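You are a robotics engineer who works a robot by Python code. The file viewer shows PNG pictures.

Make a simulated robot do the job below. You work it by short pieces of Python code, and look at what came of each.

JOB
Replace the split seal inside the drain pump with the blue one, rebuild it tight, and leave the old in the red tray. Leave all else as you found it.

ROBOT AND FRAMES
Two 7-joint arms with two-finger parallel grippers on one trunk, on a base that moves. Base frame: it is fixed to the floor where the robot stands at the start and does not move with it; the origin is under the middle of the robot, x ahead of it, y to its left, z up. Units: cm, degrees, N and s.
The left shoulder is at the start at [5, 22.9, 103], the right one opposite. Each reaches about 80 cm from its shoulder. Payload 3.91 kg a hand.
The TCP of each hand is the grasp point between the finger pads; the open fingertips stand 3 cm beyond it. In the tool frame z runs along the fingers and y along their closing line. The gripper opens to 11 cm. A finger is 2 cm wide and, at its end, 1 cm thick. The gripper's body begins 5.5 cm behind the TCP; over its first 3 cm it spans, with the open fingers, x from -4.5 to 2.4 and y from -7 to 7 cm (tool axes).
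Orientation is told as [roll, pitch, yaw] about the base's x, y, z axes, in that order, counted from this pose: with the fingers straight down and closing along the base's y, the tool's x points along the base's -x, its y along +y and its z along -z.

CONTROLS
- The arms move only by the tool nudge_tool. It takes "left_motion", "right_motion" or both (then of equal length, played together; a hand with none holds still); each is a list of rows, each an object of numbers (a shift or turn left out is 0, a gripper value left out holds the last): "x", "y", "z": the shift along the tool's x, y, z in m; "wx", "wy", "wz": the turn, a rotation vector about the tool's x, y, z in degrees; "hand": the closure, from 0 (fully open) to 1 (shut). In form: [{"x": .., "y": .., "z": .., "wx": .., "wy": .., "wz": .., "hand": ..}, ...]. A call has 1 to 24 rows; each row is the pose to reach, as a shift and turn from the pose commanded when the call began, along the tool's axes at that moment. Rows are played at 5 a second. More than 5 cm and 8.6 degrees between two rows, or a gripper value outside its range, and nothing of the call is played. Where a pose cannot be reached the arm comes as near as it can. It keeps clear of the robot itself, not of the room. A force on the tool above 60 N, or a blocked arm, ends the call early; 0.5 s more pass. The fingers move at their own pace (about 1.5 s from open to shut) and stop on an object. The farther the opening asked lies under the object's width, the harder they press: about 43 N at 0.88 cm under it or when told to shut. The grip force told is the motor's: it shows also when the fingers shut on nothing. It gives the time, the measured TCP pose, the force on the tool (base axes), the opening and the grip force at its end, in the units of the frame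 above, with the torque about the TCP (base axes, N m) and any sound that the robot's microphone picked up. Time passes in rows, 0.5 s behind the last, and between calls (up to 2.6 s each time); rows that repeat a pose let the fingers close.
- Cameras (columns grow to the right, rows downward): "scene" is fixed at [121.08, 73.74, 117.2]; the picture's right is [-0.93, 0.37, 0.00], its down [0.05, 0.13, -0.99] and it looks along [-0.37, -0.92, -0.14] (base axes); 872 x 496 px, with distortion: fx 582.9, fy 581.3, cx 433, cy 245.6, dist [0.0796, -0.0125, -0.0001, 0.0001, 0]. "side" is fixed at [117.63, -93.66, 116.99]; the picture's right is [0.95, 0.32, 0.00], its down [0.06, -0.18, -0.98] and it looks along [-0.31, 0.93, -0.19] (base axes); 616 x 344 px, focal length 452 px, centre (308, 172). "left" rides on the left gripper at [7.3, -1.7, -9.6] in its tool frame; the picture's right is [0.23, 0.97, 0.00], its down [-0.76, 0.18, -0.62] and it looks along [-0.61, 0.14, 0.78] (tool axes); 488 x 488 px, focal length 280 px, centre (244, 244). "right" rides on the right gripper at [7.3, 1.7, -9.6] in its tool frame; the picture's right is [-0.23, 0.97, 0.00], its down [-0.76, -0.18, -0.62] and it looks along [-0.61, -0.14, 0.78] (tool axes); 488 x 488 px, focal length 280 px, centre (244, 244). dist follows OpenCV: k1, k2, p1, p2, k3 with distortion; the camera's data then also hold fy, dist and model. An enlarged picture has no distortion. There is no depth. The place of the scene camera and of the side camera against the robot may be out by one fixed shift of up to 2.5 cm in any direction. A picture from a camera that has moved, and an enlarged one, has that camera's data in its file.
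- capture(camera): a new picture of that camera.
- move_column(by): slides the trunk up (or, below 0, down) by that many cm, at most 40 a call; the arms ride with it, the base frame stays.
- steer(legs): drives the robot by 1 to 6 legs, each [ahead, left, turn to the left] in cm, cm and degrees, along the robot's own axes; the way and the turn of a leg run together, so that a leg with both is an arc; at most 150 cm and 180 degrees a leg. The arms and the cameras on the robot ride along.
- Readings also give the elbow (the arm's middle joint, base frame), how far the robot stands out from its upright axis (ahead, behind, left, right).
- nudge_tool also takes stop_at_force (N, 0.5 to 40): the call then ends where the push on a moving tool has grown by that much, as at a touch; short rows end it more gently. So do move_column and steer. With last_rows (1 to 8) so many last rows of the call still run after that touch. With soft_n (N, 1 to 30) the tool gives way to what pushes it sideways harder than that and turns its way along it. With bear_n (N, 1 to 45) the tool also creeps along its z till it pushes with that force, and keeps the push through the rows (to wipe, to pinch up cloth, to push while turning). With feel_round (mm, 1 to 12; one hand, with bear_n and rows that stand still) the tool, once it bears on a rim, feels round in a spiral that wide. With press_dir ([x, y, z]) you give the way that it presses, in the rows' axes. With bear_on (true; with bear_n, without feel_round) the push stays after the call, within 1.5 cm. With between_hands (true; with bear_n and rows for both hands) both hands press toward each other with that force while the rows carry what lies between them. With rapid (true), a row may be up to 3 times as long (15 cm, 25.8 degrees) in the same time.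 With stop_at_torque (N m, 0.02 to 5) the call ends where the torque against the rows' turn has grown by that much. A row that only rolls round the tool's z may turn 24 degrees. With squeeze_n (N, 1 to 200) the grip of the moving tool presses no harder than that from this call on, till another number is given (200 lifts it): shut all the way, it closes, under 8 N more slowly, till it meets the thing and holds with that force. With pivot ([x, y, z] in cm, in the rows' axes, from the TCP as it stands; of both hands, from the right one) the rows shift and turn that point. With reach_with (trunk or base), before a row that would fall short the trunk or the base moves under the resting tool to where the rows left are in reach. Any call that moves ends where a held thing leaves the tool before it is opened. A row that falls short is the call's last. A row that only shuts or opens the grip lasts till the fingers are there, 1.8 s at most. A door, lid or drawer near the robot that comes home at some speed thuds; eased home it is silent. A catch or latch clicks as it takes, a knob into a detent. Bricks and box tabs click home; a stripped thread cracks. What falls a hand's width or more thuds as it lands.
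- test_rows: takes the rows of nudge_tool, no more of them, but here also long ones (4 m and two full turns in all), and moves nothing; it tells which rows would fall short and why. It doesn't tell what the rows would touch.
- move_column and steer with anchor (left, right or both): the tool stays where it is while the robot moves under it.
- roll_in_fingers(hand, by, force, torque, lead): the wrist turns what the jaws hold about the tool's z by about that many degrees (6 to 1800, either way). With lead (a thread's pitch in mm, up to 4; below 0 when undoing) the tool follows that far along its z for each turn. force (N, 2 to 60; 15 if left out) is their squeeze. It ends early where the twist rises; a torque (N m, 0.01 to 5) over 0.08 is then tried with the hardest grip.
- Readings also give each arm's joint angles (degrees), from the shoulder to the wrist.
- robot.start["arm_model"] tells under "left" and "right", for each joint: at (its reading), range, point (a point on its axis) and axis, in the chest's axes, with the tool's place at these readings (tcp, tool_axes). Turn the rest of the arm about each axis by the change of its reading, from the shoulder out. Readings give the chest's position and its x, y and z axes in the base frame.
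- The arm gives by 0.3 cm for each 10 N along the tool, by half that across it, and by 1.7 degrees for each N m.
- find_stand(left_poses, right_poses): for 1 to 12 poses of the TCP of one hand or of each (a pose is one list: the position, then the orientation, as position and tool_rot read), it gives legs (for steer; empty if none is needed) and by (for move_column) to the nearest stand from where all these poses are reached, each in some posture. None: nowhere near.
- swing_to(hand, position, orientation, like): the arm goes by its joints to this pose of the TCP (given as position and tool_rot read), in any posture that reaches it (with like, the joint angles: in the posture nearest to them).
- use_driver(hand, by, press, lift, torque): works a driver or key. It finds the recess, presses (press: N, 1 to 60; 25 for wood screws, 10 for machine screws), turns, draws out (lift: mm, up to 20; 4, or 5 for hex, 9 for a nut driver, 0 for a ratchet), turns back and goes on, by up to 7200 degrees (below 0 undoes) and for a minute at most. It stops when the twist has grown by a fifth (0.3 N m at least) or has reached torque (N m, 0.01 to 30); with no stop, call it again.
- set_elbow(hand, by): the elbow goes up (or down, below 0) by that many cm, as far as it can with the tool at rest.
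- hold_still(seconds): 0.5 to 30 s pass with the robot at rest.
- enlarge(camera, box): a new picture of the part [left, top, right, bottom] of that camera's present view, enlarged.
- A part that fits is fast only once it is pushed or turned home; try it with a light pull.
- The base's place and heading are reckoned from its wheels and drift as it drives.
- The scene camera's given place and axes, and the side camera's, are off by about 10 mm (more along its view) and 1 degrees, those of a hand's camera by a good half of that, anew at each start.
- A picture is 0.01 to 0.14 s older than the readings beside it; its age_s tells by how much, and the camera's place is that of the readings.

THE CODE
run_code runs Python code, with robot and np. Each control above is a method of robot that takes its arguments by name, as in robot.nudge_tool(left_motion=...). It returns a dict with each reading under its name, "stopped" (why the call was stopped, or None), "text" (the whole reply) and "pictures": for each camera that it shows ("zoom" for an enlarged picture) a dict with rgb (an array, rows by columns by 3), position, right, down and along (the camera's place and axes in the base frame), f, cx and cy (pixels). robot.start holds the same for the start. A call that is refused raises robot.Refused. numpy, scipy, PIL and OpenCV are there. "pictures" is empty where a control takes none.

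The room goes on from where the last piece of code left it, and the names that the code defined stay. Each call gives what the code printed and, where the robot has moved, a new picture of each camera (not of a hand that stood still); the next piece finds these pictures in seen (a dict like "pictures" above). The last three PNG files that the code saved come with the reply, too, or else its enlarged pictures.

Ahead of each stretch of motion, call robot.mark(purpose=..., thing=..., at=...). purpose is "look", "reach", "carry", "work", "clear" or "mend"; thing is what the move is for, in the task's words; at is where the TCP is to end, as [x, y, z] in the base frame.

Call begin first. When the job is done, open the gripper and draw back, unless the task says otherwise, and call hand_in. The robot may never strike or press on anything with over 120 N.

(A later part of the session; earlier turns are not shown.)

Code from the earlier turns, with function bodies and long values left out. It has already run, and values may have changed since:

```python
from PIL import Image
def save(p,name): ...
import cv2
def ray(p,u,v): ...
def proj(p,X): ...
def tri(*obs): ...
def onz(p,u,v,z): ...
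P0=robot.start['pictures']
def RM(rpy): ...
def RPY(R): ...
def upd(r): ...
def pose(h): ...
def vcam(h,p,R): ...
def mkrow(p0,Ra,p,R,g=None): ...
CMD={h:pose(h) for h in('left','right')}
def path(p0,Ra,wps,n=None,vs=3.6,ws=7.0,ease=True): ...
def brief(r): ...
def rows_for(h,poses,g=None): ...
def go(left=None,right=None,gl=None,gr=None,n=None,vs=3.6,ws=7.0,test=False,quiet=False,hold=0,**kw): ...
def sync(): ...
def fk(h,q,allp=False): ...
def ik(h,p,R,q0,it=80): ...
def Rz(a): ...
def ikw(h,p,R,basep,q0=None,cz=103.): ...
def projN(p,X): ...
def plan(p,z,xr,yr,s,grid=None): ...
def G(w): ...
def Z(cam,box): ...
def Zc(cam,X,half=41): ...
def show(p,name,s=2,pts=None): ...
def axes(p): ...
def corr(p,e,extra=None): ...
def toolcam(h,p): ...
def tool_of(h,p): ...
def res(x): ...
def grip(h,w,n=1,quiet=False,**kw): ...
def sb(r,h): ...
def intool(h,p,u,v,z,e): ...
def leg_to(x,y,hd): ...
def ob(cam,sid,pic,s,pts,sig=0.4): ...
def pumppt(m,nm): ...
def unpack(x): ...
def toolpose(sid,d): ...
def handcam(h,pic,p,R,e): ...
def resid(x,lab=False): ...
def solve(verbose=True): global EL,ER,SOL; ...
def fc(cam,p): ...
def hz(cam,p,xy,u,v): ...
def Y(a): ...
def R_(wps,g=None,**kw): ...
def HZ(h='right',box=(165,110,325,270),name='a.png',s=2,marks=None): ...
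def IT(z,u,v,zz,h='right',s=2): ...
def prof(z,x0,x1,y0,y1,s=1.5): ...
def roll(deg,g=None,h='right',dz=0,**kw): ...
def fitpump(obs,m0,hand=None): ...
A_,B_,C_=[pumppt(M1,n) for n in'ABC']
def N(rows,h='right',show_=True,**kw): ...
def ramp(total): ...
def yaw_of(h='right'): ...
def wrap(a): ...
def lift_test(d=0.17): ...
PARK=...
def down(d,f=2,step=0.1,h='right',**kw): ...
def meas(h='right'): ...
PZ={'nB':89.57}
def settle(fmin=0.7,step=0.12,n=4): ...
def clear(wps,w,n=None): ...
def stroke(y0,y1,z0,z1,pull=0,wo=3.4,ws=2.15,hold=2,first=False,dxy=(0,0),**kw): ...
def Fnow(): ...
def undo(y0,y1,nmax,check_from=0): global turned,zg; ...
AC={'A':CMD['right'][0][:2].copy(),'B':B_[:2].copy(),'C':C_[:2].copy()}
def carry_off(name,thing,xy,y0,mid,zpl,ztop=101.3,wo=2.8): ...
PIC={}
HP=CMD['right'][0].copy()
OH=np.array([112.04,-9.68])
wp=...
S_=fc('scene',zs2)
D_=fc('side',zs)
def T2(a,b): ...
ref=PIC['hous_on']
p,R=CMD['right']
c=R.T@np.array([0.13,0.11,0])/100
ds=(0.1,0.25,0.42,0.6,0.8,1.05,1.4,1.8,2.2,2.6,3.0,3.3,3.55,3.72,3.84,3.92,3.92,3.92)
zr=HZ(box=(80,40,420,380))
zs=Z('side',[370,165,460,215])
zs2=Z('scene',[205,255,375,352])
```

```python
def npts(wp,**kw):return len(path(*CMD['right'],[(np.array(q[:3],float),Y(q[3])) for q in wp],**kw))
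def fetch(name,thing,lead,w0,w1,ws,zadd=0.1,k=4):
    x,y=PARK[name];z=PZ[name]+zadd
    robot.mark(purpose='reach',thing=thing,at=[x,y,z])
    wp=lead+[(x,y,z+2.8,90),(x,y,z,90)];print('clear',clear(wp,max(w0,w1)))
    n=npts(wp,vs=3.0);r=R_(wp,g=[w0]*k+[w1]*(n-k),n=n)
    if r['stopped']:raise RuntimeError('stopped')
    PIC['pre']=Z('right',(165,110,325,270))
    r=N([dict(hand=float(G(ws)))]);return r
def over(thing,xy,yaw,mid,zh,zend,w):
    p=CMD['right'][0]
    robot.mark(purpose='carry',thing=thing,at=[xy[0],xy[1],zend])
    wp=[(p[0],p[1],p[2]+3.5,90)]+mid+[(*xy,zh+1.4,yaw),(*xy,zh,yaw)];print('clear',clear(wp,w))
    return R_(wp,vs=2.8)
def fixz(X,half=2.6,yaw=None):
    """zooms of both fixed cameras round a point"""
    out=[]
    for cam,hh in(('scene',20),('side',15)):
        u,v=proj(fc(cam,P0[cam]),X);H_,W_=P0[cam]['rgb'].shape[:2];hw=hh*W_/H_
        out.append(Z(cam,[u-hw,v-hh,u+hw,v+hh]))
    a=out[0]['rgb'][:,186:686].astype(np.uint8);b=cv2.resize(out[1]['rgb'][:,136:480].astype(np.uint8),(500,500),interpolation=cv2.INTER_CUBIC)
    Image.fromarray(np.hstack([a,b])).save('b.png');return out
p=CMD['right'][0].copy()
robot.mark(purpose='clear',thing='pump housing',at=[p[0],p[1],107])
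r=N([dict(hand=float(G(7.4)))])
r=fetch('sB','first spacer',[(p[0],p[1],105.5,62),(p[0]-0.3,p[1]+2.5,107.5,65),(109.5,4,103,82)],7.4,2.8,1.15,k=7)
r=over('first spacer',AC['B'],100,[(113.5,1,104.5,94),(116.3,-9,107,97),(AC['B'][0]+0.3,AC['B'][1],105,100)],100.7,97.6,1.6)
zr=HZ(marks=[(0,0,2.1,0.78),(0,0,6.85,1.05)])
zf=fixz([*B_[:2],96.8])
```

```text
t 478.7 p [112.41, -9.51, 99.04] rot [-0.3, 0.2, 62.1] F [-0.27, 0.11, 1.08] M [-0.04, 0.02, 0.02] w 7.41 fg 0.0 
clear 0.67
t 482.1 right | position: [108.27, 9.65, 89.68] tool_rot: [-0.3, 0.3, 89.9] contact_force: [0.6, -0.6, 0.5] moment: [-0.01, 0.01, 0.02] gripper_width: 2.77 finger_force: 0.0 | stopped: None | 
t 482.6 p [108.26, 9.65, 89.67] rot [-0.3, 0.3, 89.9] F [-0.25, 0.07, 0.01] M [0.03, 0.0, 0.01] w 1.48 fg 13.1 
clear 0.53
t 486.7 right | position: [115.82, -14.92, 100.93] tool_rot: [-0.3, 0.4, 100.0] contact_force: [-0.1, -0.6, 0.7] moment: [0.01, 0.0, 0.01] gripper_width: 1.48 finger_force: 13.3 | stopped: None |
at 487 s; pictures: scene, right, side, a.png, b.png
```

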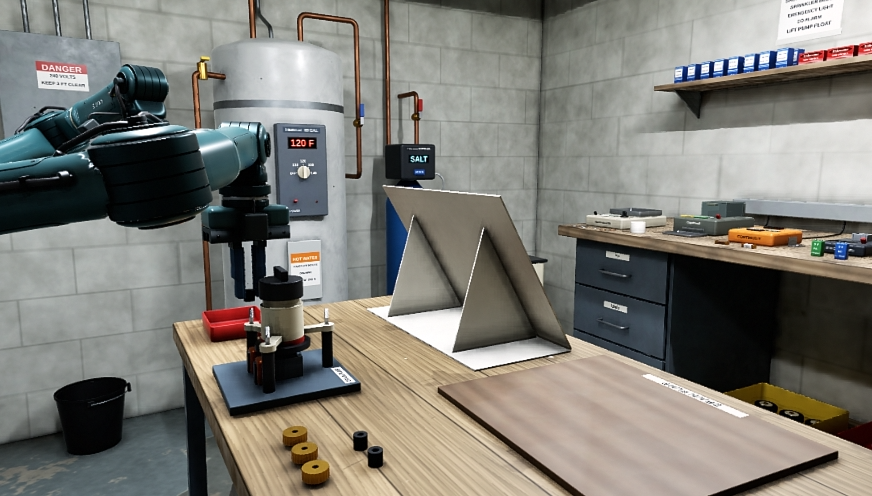

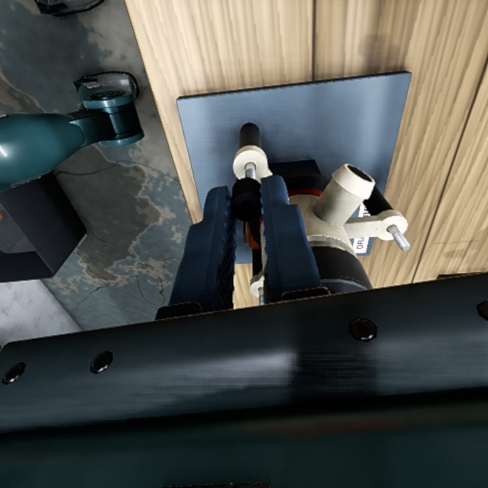

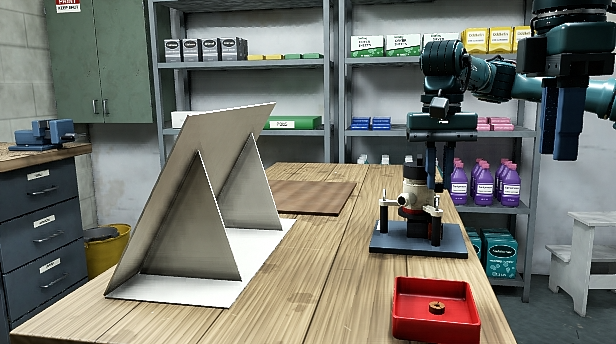

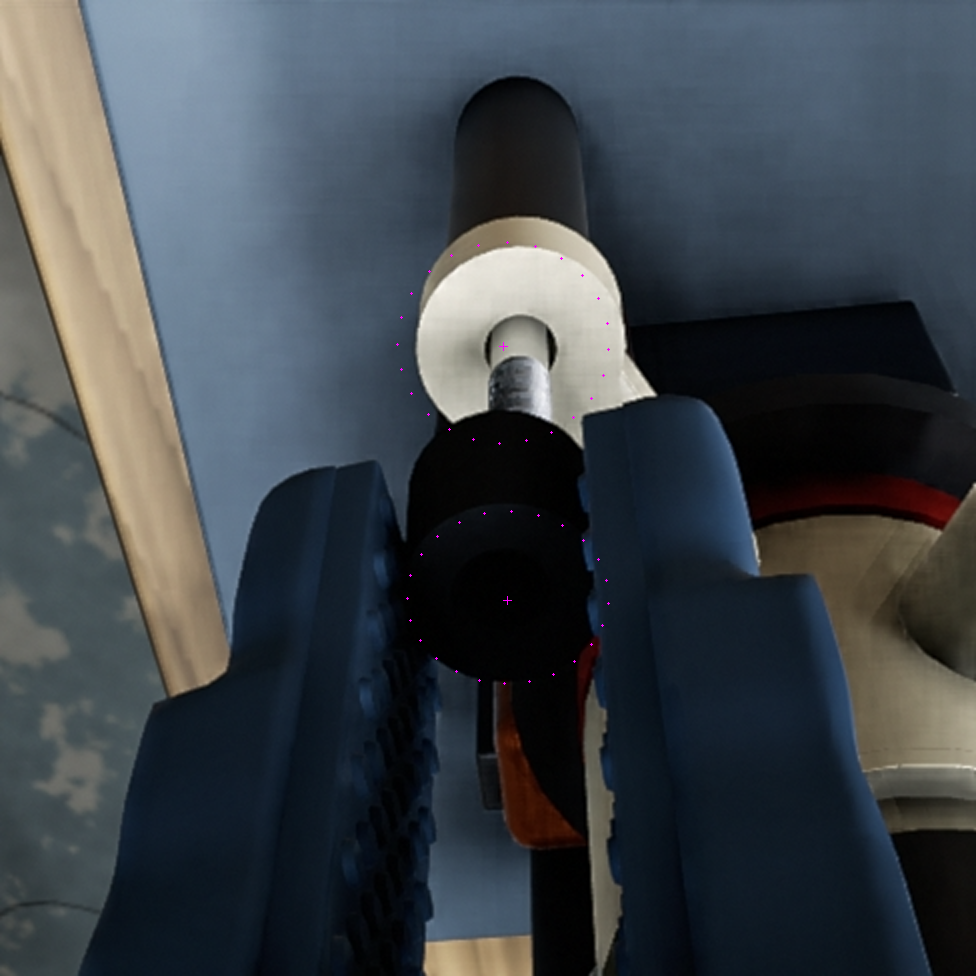

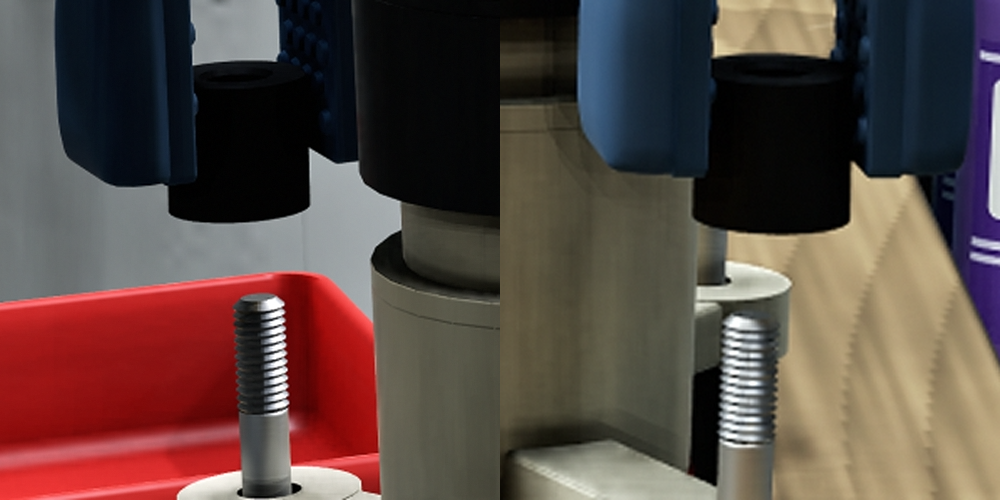

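```python
def T3(zf,a,b):
    return tri((fc('scene',zf[0]),a[0]+186,a[1]),(fc('side',zf[1]),(b[0]-500+.5)*344/500-.5+136,(b[1]+.5)*344/500-.5))
E,r1=T3(zf,(239.5,206.5),(771,214));S2,r2=T3(zf,(259,298),(751,318));print(E,S2,S2-E,r1,r2)
R=CMD['right'][1];zt=E[2]-93.95+3.72
dh=IT(zr,521,349,zt)-IT(zr,505,595,2.1);dh[2]=0;print('hand cam',R@dh)
def insert(dxy,gap,total,press=0.1,**kw):
    """correct sideways inside the gap, then go down by total + press"""
    p,R=CMD['right'];c=R.T@np.array([dxy[0],dxy[1],0])/100
    ds=[gap*0.3,gap*0.6,gap*0.85];d=gap*0.85
    while d<total-0.55:
        d+=0.22 if d<gap+0.3 else 0.4;ds.append(min(d,total-0.3))
    ds+=[total-0.12,total+press*0.3,total+press,total+press,total+press]
    return N([dict(z=float(d/100),x=float(c[0]*min(1,d/(gap*0.6))),y=float(c[1]*min(1,d/(gap*0.6)))) for d in ds],stop_at_force=7,**kw)
dxy=((S2-E)[:2]+(R@dh)[:2])/2;print(dxy)
if np.abs((S2-E)[:2]-(R@dh)[:2]).max()<0.15:
    r=insert(dxy,E[2]-S2[2],E[2]-93.95);print(CMD['right'][0])
    zf=fixz([*B_[:2],95.2])
```

```text
[115.74 -14.97  97.38] [115.57 -14.99  96.26] [-0.17 -0.02 -1.12] [0.01, 0.01] [0.01, 0.01]
hand cam [-0.19  0.22  0.  ]
[-0.18  0.1 ]
at 487 s; pictures: none, as the robot has not moved
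```

```python
print(IT(zr,508,410,3.73),IT(zr,525,247,7.15),IT(zr,505,683,2.1))
r=insert((-0.18,0.11),1.1,3.43);print(CMD['right'][0])
zf=fixz([*B_[:2],95.2]);zr=HZ()
```

```text
[0.79 0.2  3.73] [0.81 0.41 7.15] [-0.75 -0.19  2.1 ]
t 490.0 p [115.59, -14.78, 97.42] rot [-0.2, 0.4, 100.0] F [1.1, 0.6, 1.1] M [-0.01, 0.0, 0.01] w 1.48 fg 12.9 stopped in row 14 (right hand): the force on the tool changed by as much as was asked; the commanded pose now lies on the row's line, as far along as the tool got stopped in row 14 (right hand): the force on the tool changed by as much as was asked; the commanded pose now lies on the row's line, as far along as the tool got
[115.72 -14.92 100.7 ]
at 490 s; pictures: scene, right, side, b.png, a.png
```

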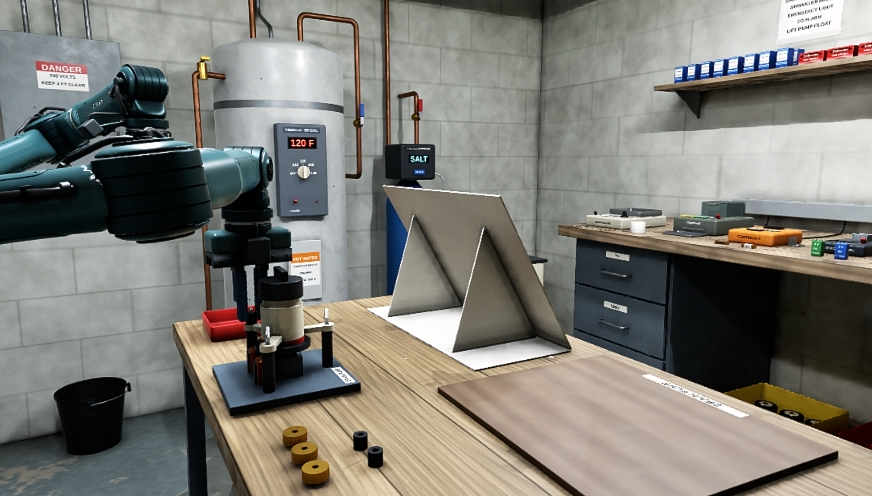

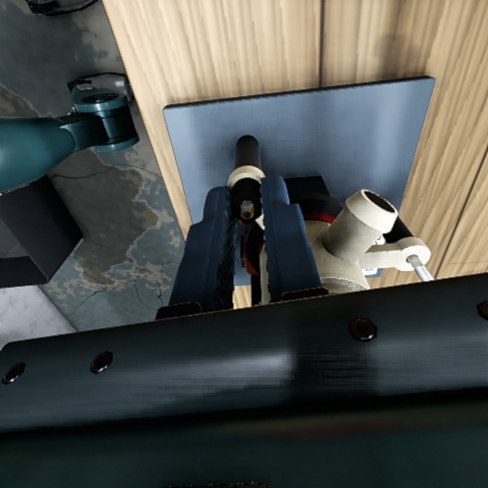

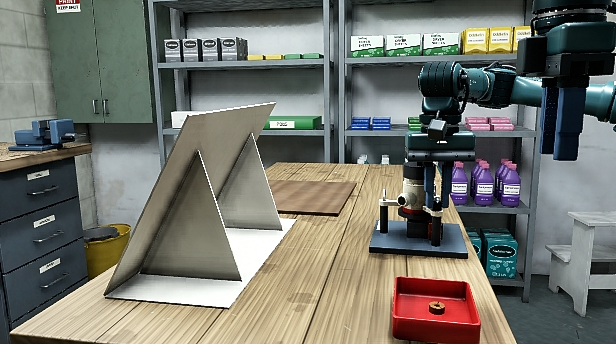

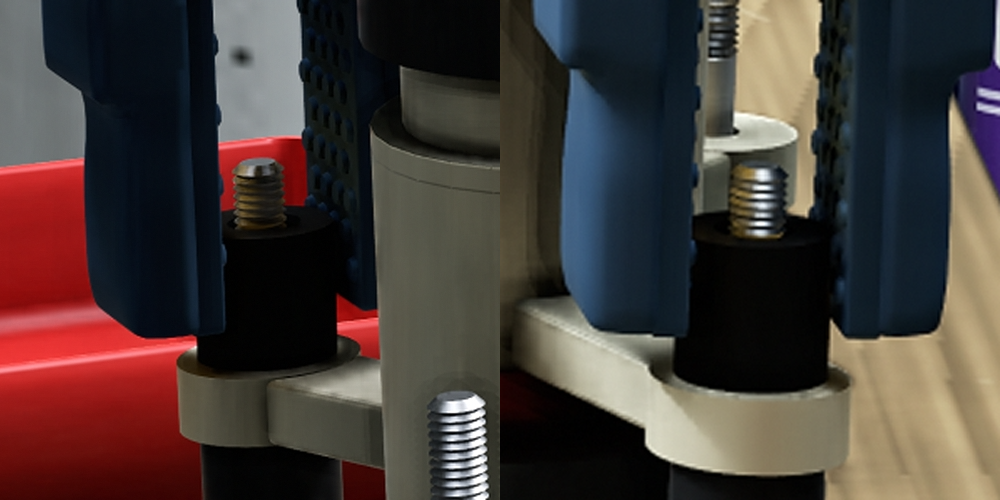

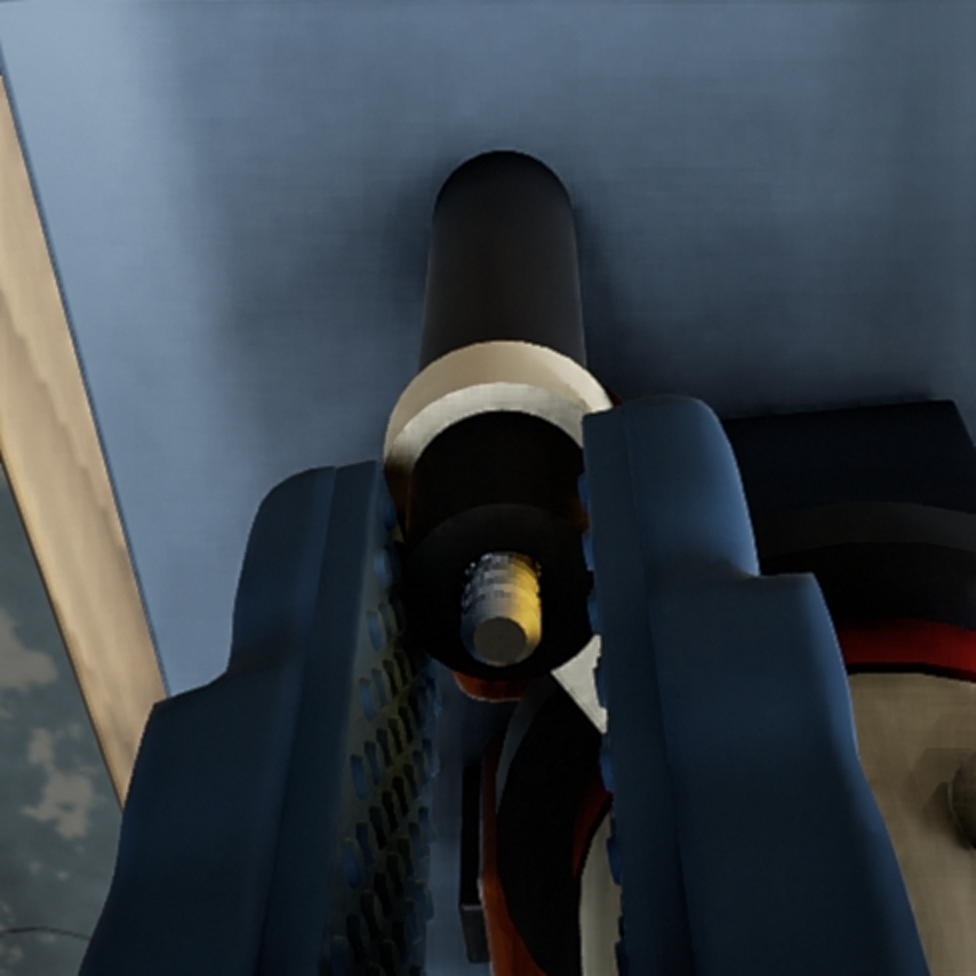

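```python
def resync(xy,yaw):
    m=meas()[0];print('meas',m);CMD['right']=(np.array([xy[0],xy[1],m[2]+0.08]),Y(yaw))
resync((115.54,-14.81),100)
p=CMD['right'][0].copy()
robot.mark(purpose='clear',thing='first spacer',at=[p[0],p[1],106])
r=N([dict(hand=float(G(2.8)))])
r=fetch('sC','second spacer',[(p[0],p[1],101,100),(p[0]+0.3,p[1]-0.1,105.3,100),(116,-7,107,97),(111.5,7,102,92)],2.8,2.8,1.15,zadd=0.12)
r=over('second spacer',(115.08,-3.9),110,[(112,5,101.5,100),(114.8,-2.6,102.8,109)],100.6,97.6,1.6)
zr=HZ(marks=[(0,0,2.1,0.78),(0,0,6.85,1.05)])
zf=fixz([*C_[:2],96.8])
```

```text
meas [115.56 -14.75  97.36]
t 490.6 p [115.59, -14.78, 97.41] rot [-0.2, 0.4, 100.0] F [-0.37, -0.33, 0.31] M [0.02, 0.05, -0.01] w 2.78 fg 0.1 
clear 0.56
t 494.7 right | position: [108.1, 13.58, 89.31] tool_rot: [-0.4, 0.6, 90.0] contact_force: [0.3, 0.2, 0.4] moment: [-0.03, 0.02, 0.0] gripper_width: 2.78 finger_force: 0.1 | stopped: None | 
t 495.3 p [108.1, 13.58, 89.32] rot [-0.4, 0.6, 90.0] F [-0.07, -0.04, 0.02] M [-0.01, -0.04, -0.03] w 1.49 fg 13.4 
clear 1.05
t 498.4 right | position: [115.06, -3.88, 100.47] tool_rot: [-0.1, 1.1, 109.9] contact_force: [0.5, 1.3, 0.3] moment: [-0.01, 0.0, -0.01] gripper_width: 1.49 finger_force: 13.2 | stopped: None |
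at 498 s; pictures: scene, right, side, a.png, b.png
```

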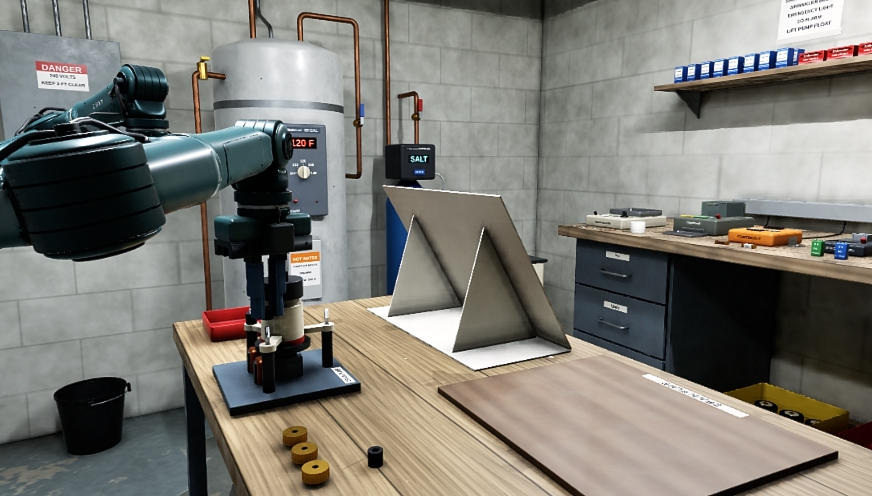

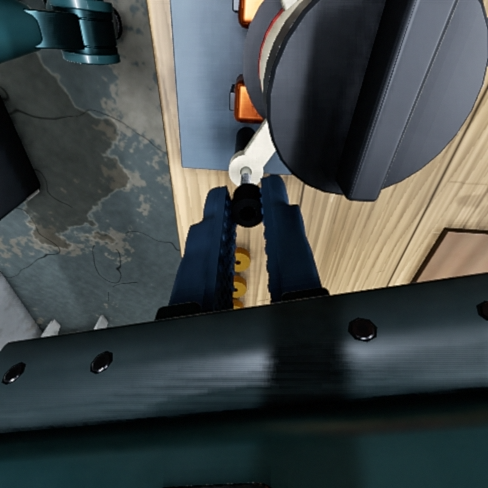

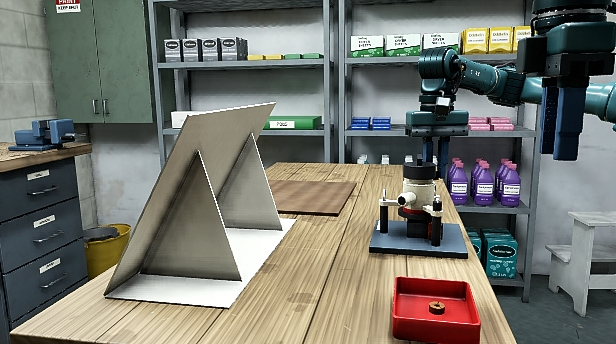

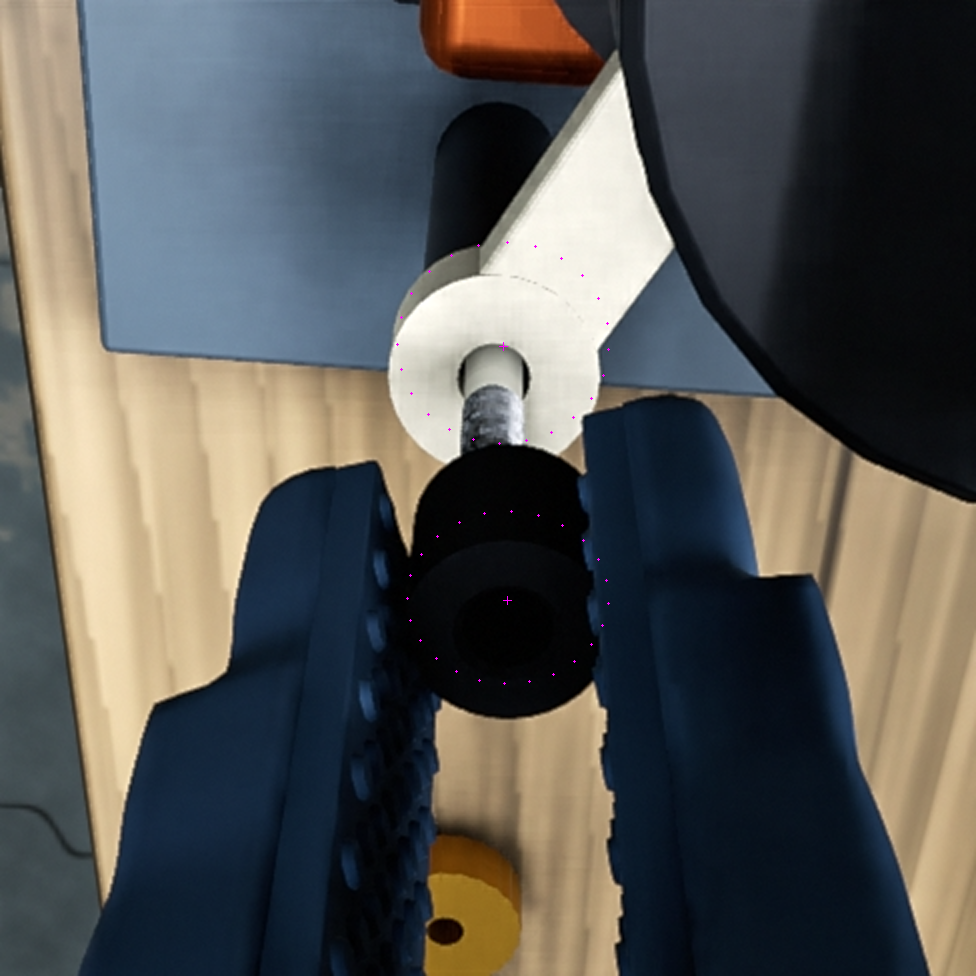

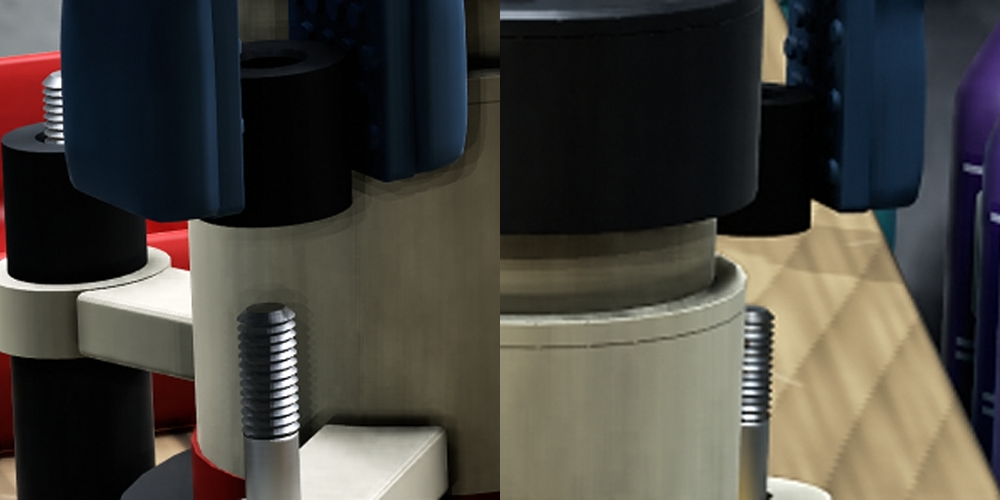

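```python
E,r1=T3(zf,(271,207),(743,222));S2,r2=T3(zf,(267,307),(748,310));print(E,S2,S2-E,r1,r2)
R=CMD['right'][1];ztop=1.85;zt=E[2]-93.95+ztop+1.63
Rm=pose('right')[1]
dh=Rm@(IT(zr,494,378,zt)-IT(zr,508,630,ztop));print('hand cam',dh)
dxy=((S2-E)[:2]+dh[:2])/2;print(dxy)
if np.abs((S2-E)[:2]-dh[:2]).max()<0.25:
    p0=CMD['right'][0].copy();tot=E[2]-93.95
    r=insert(dxy,E[2]-S2[2],tot,press=0.0);print(CMD['right'][0])
    zf=fixz([*C_[:2],95.2])
```

```text
[115.    -4.    97.34] [115.09  -4.    96.27] [ 0.09 -0.01 -1.07] [0.02, 0.02] [0.03, 0.03]
hand cam [ 0.11  0.15 -5.02]
[0.1  0.07]
t 500.3 p [115.2, -3.6, 99.28] rot [0.1, 0.8, 109.7] F [-0.7, -1.2, 0.4] M [-0.01, -0.02, -0.06] w 1.49 fg 12.9 stopped in row 7 (right hand): the force on the tool changed by as much as was asked; the commanded pose now lies on the row's line, as far along as the tool got stopped in row 7 (right hand): the force on the tool changed by as much as was asked; the commanded pose now lies on the row's line, as far along as the tool got
[115.08  -3.9  100.6 ]
at 500 s; pictures: scene, right, side, b.png
```

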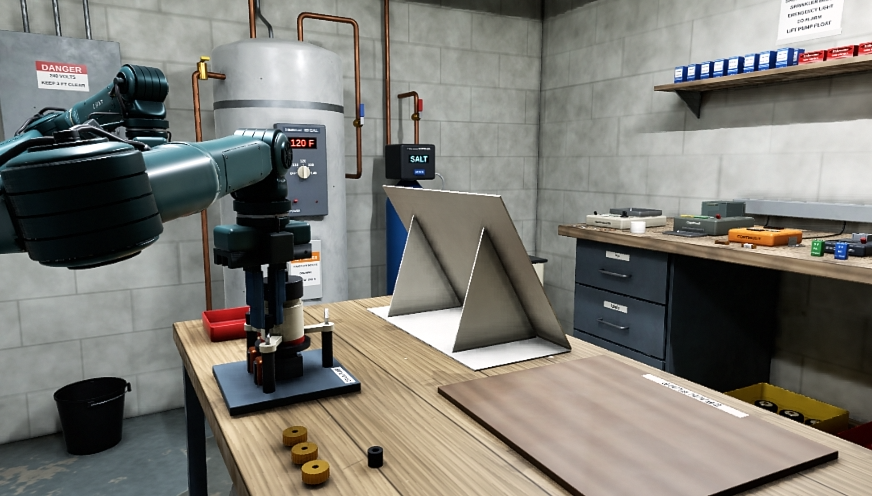

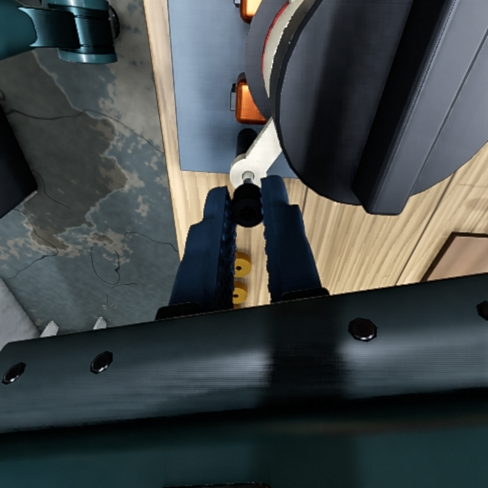

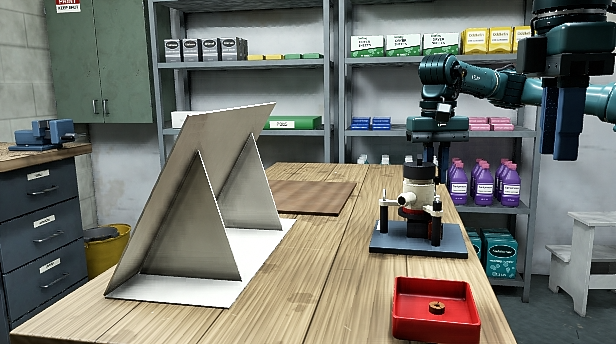

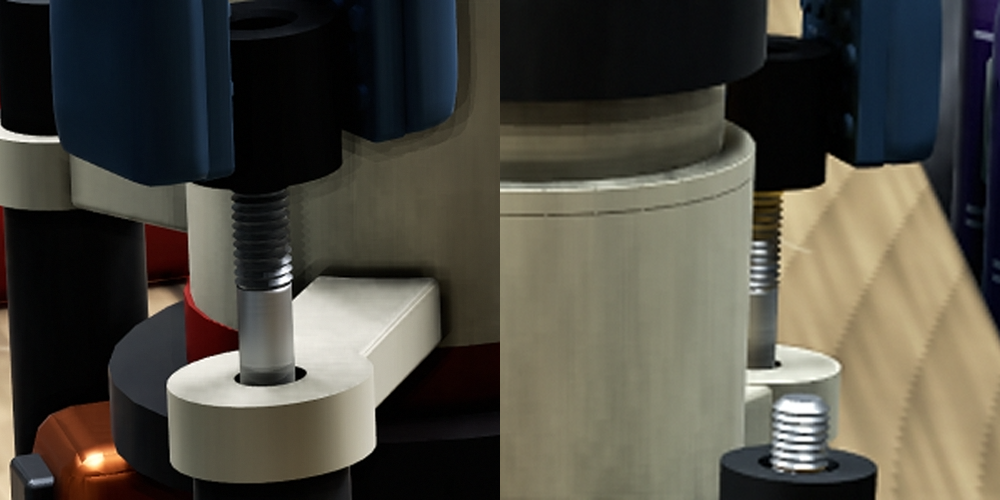

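```python
E,r1=T3(zf,(261,173),(758,175));S2,r2=T3(zf,(267.5,377),(754,364));print(E,S2,S2-E,r1,r2,meas())
zr=HZ(marks=[(0,0,1.85,0.78),(0,0,5.75,1.05)])
```

```text
[115.12  -3.66  96.22] [115.13  -3.87  93.96] [ 0.01 -0.21 -2.26] [0.02, 0.02] [0.04, 0.04] (array([115.14,  -3.59,  99.41]), array([[ 0.34, -0.94,  0.  ],
       [-0.94, -0.34, -0.01],
       [ 0.01,  0.  , -1.  ]]))
at 500 s; pictures: a.png
```

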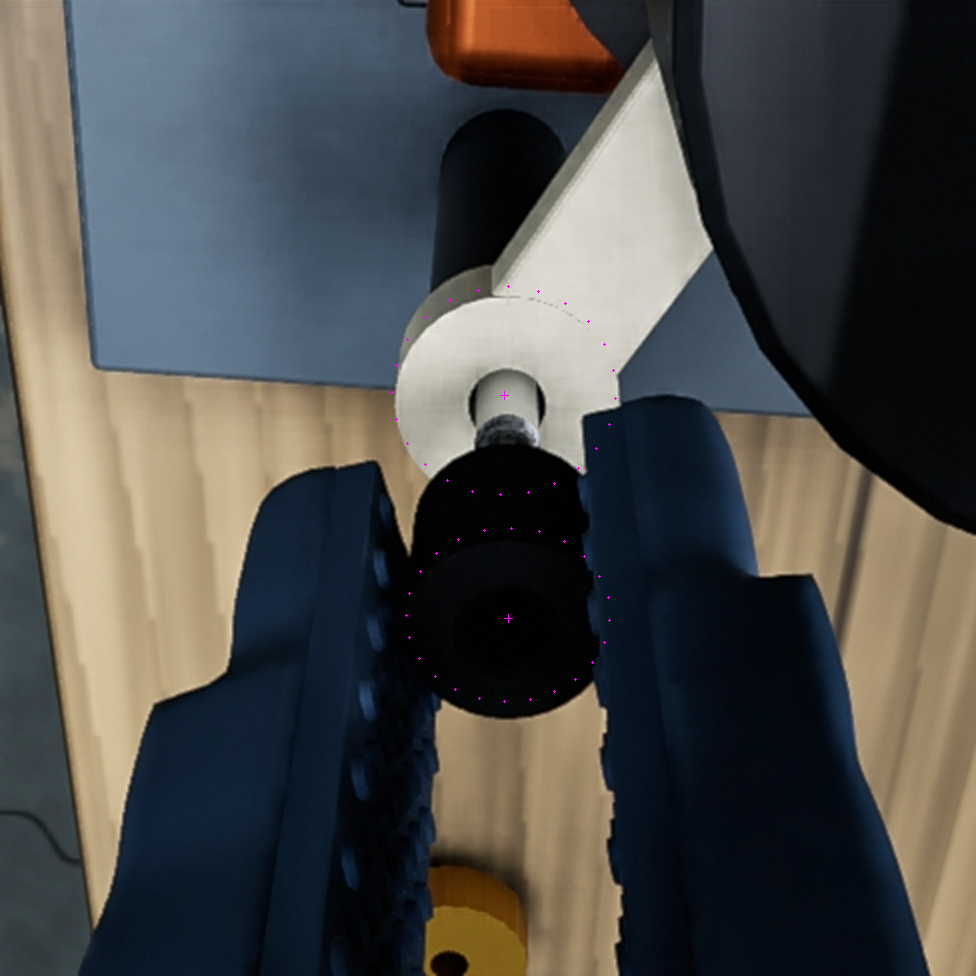

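```python
m,Rm=meas();CMD['right']=(np.array([115.14,-3.66,m[2]+0.05]),RM((0.0,0.7,110)))
p=CMD['right'][0].copy();q=p[:2]+[0.0,-0.17]
ps=[(np.r_[q,p[2]+0.08],RM((0,0.3,110))),(np.r_[q,p[2]+0.05],Y(110))]+[(np.r_[q,p[2]-d],Y(110)) for d in(0.12,0.3,0.5,0.8,1.15,1.5,1.8,2.05,2.2,2.3,2.3,2.3)]
r=N(rows_for('right',ps),stop_at_force=7);print(CMD['right'][0],RPY(CMD['right'][1]))
zf=fixz([*C_[:2],95.2])
```

```text
t 503.2 p [115.29, -3.85, 97.23] rot [0.0, 0.0, 109.7] F [0.55, 0.54, 1.66] M [-0.15, 0.07, -0.01] w 1.49 fg 13.6 
[115.14  -3.83  97.16] [  0.   0. 110.]
at 503 s; pictures: scene, right, side, b.png
```

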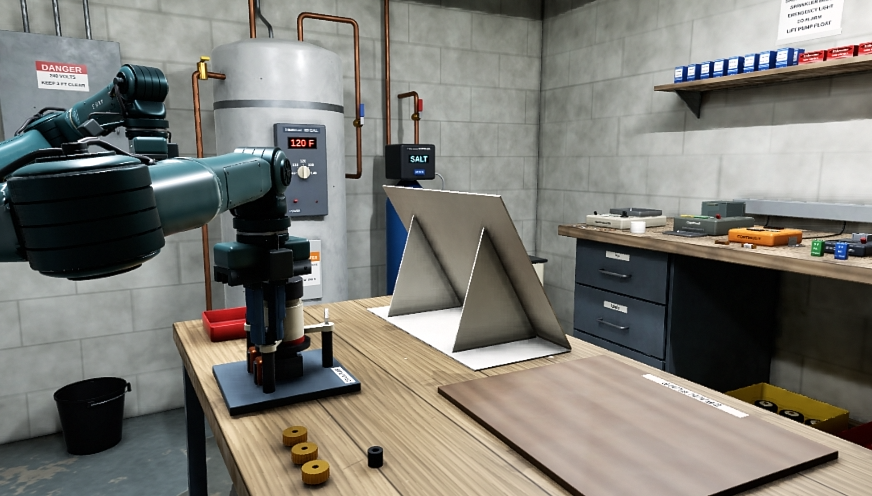

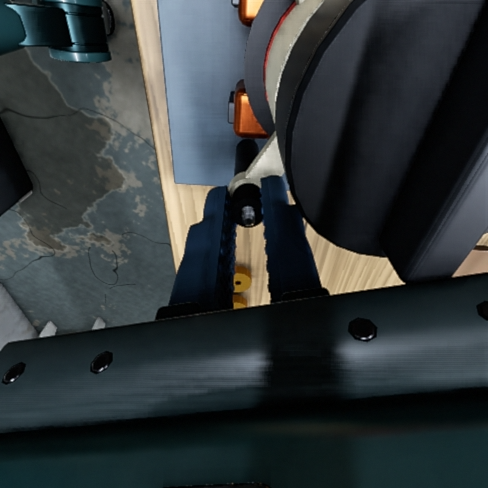

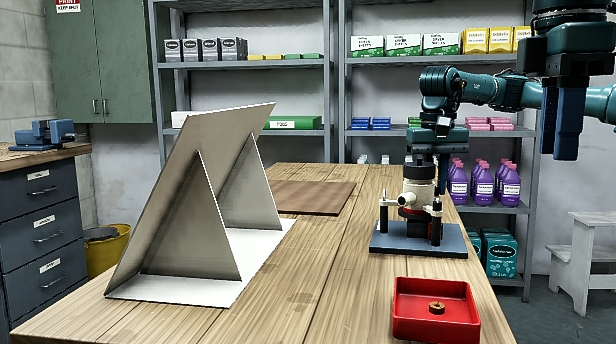

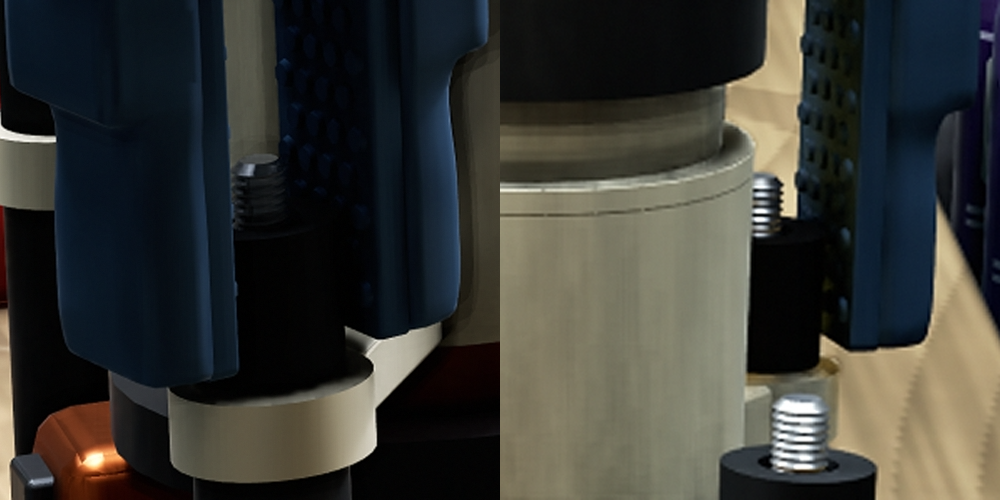

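```python
p=CMD['right'][0].copy()
robot.mark(purpose='clear',thing='second spacer',at=[p[0],p[1],102])
r=N([dict(hand=float(G(2.6)))])
r=fetch('sA','third spacer',[(p[0],p[1],101,110),(114,1,102,105),(109,15,96.5,92)],2.6,2.8,1.15,zadd=0.05)
r=over('third spacer',(105.74,-9.79),40,[(106.3,6,101,66),(105.5,-8,102.7,42)],100.45,97.6,1.6)
zr=HZ(marks=[(0,0,2.1,0.78),(0,0,6.6,1.05)])
zf=fixz([*A_[:2],96.2])
```

```text
t 503.8 p [115.29, -3.86, 97.22] rot [0.3, 0.2, 109.7] F [-0.31, 0.19, 2.18] M [-0.11, 0.02, 0.02] w 2.6 fg 0.0 
clear 0.81
t 507.0 right | position: [107.84, 17.6, 89.45] tool_rot: [-0.1, 0.0, 89.9] contact_force: [0.6, -0.8, 0.1] moment: [-0.03, 0.03, 0.01] gripper_width: 2.77 finger_force: 0.1 | stopped: None | 
t 508.1 p [107.86, 17.61, 89.48] rot [-0.1, 0.0, 89.9] F [0.09, 0.19, 0.07] M [-0.01, 0.01, -0.01] w 1.52 fg 16.5 
clear 1.35
t 511.6 right | position: [105.87, -10.02, 100.48] tool_rot: [-0.2, -0.2, 39.8] contact_force: [-0.7, 0.5, -0.3] moment: [0.0, -0.05, -0.02] gripper_width: 1.52 finger_force: 17.8 | stopped: None |
at 512 s; pictures: scene, right, side, a.png, b.png
```

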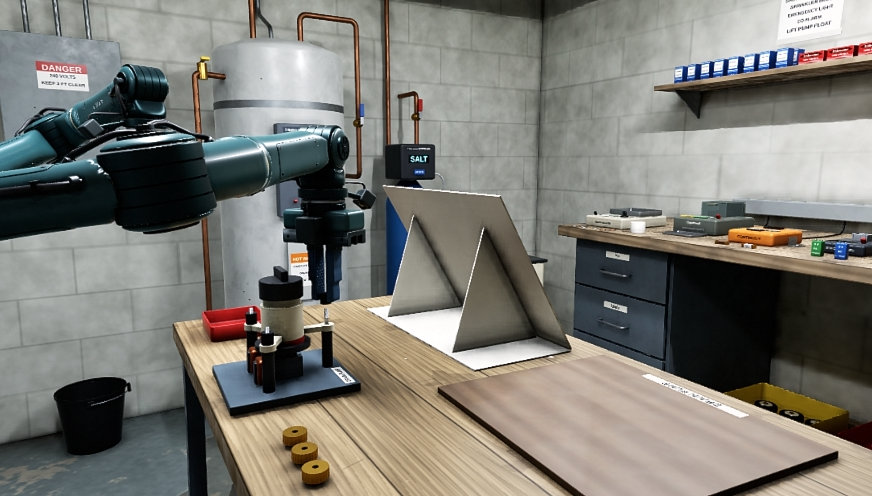

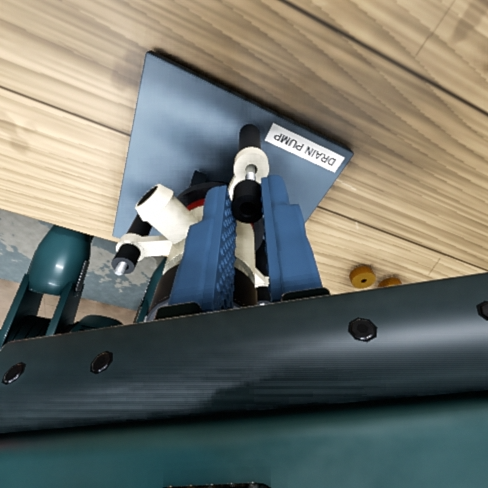

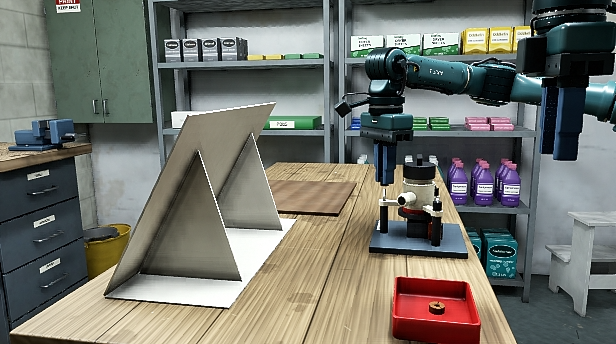

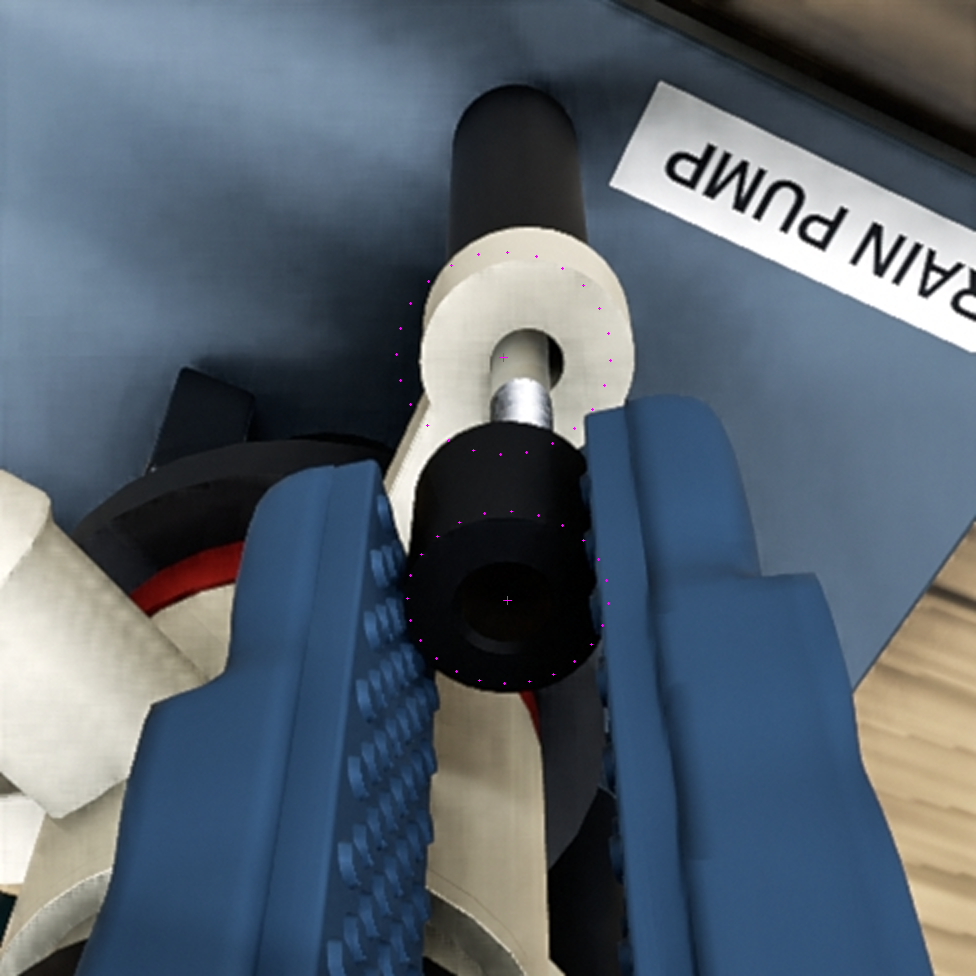

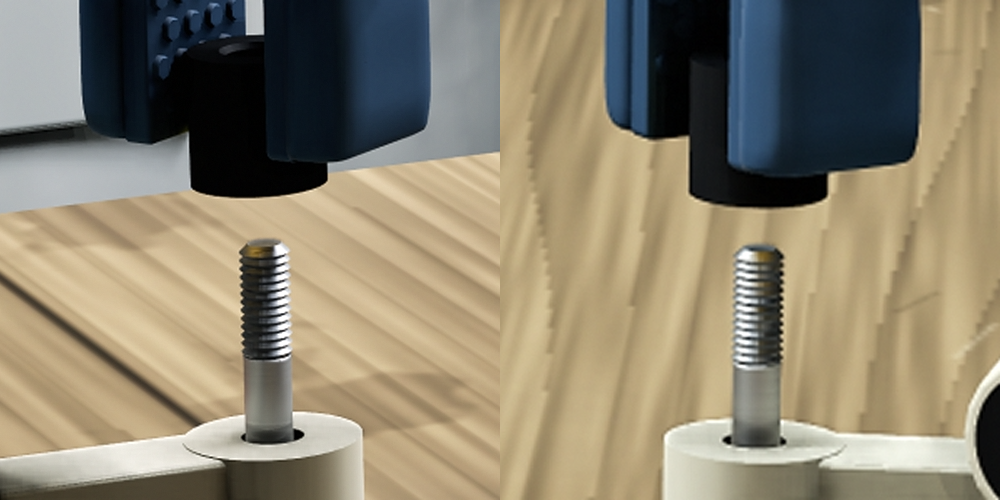

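```python
E,r1=T3(zf,(259,182.5),(759,192));S2,r2=T3(zf,(264,243),(758,247));print(E,S2,S2-E,r1,r2)
Rm=pose('right')[1];ztop=2.05;zt=E[2]-93.95+ztop+1.63
dh=Rm@(IT(zr,520,362,zt)-IT(zr,505.5,607,ztop));print('hand cam',dh)
dxy=((S2-E)[:2]+dh[:2])/2;print(dxy)
if np.abs((S2-E)[:2]-dh[:2]).max()<0.2:
    r=insert(dxy,E[2]-S2[2],E[2]-93.95,press=0.0);print(CMD['right'][0])
    zf=fixz([*A_[:2],95.2])
```

```text
[105.85 -10.01  96.99] [105.84  -9.86  96.31] [-0.01  0.15 -0.69] [0.02, 0.02] [0.01, 0.01]
hand cam [ 0.01  0.2  -4.67]
[0.   0.17]
t 514.6 p [105.76, -9.71, 97.46] rot [-0.2, 0.0, 39.9] F [1.66, -1.21, 1.24] M [-0.05, -0.07, 0.02] w 1.52 fg 17.2 
[105.74  -9.62  97.41]
at 515 s; pictures: scene, right, side, b.png
```

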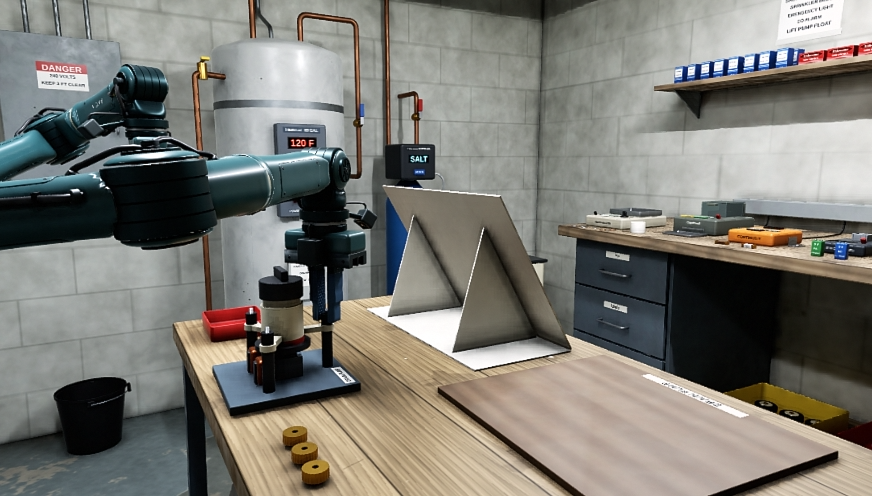

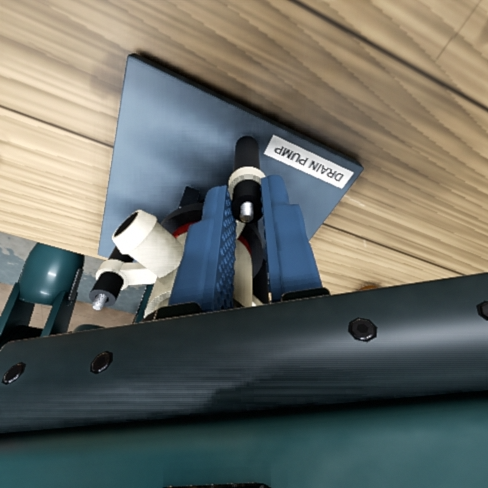

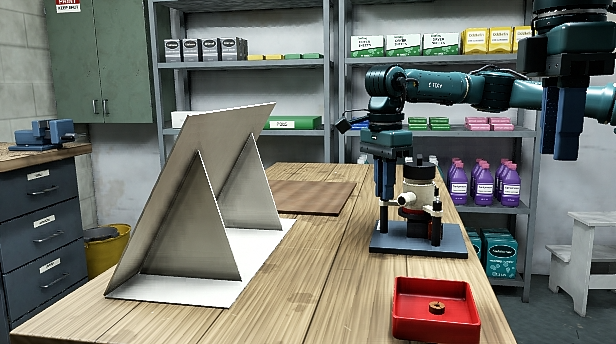

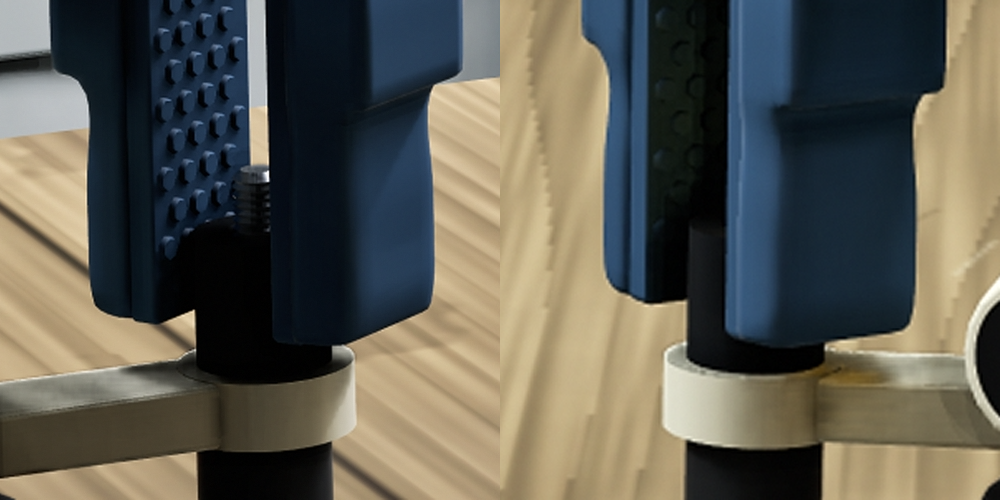

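```python
z1=Z('scene',[205,255,375,420]);Image.fromarray(z1['rgb'].astype(np.uint8)).save('a.png')
p=robot.capture(camera='scene')['pictures']['scene'];Image.fromarray(p['rgb'].astype(np.uint8)).save('b.png')
p=robot.capture(camera='right')['pictures']['right'];Image.fromarray(p['rgb'].astype(np.uint8)).save('c.png')
```

```text
at 515 s; pictures: a.png, b.png, c.png
```

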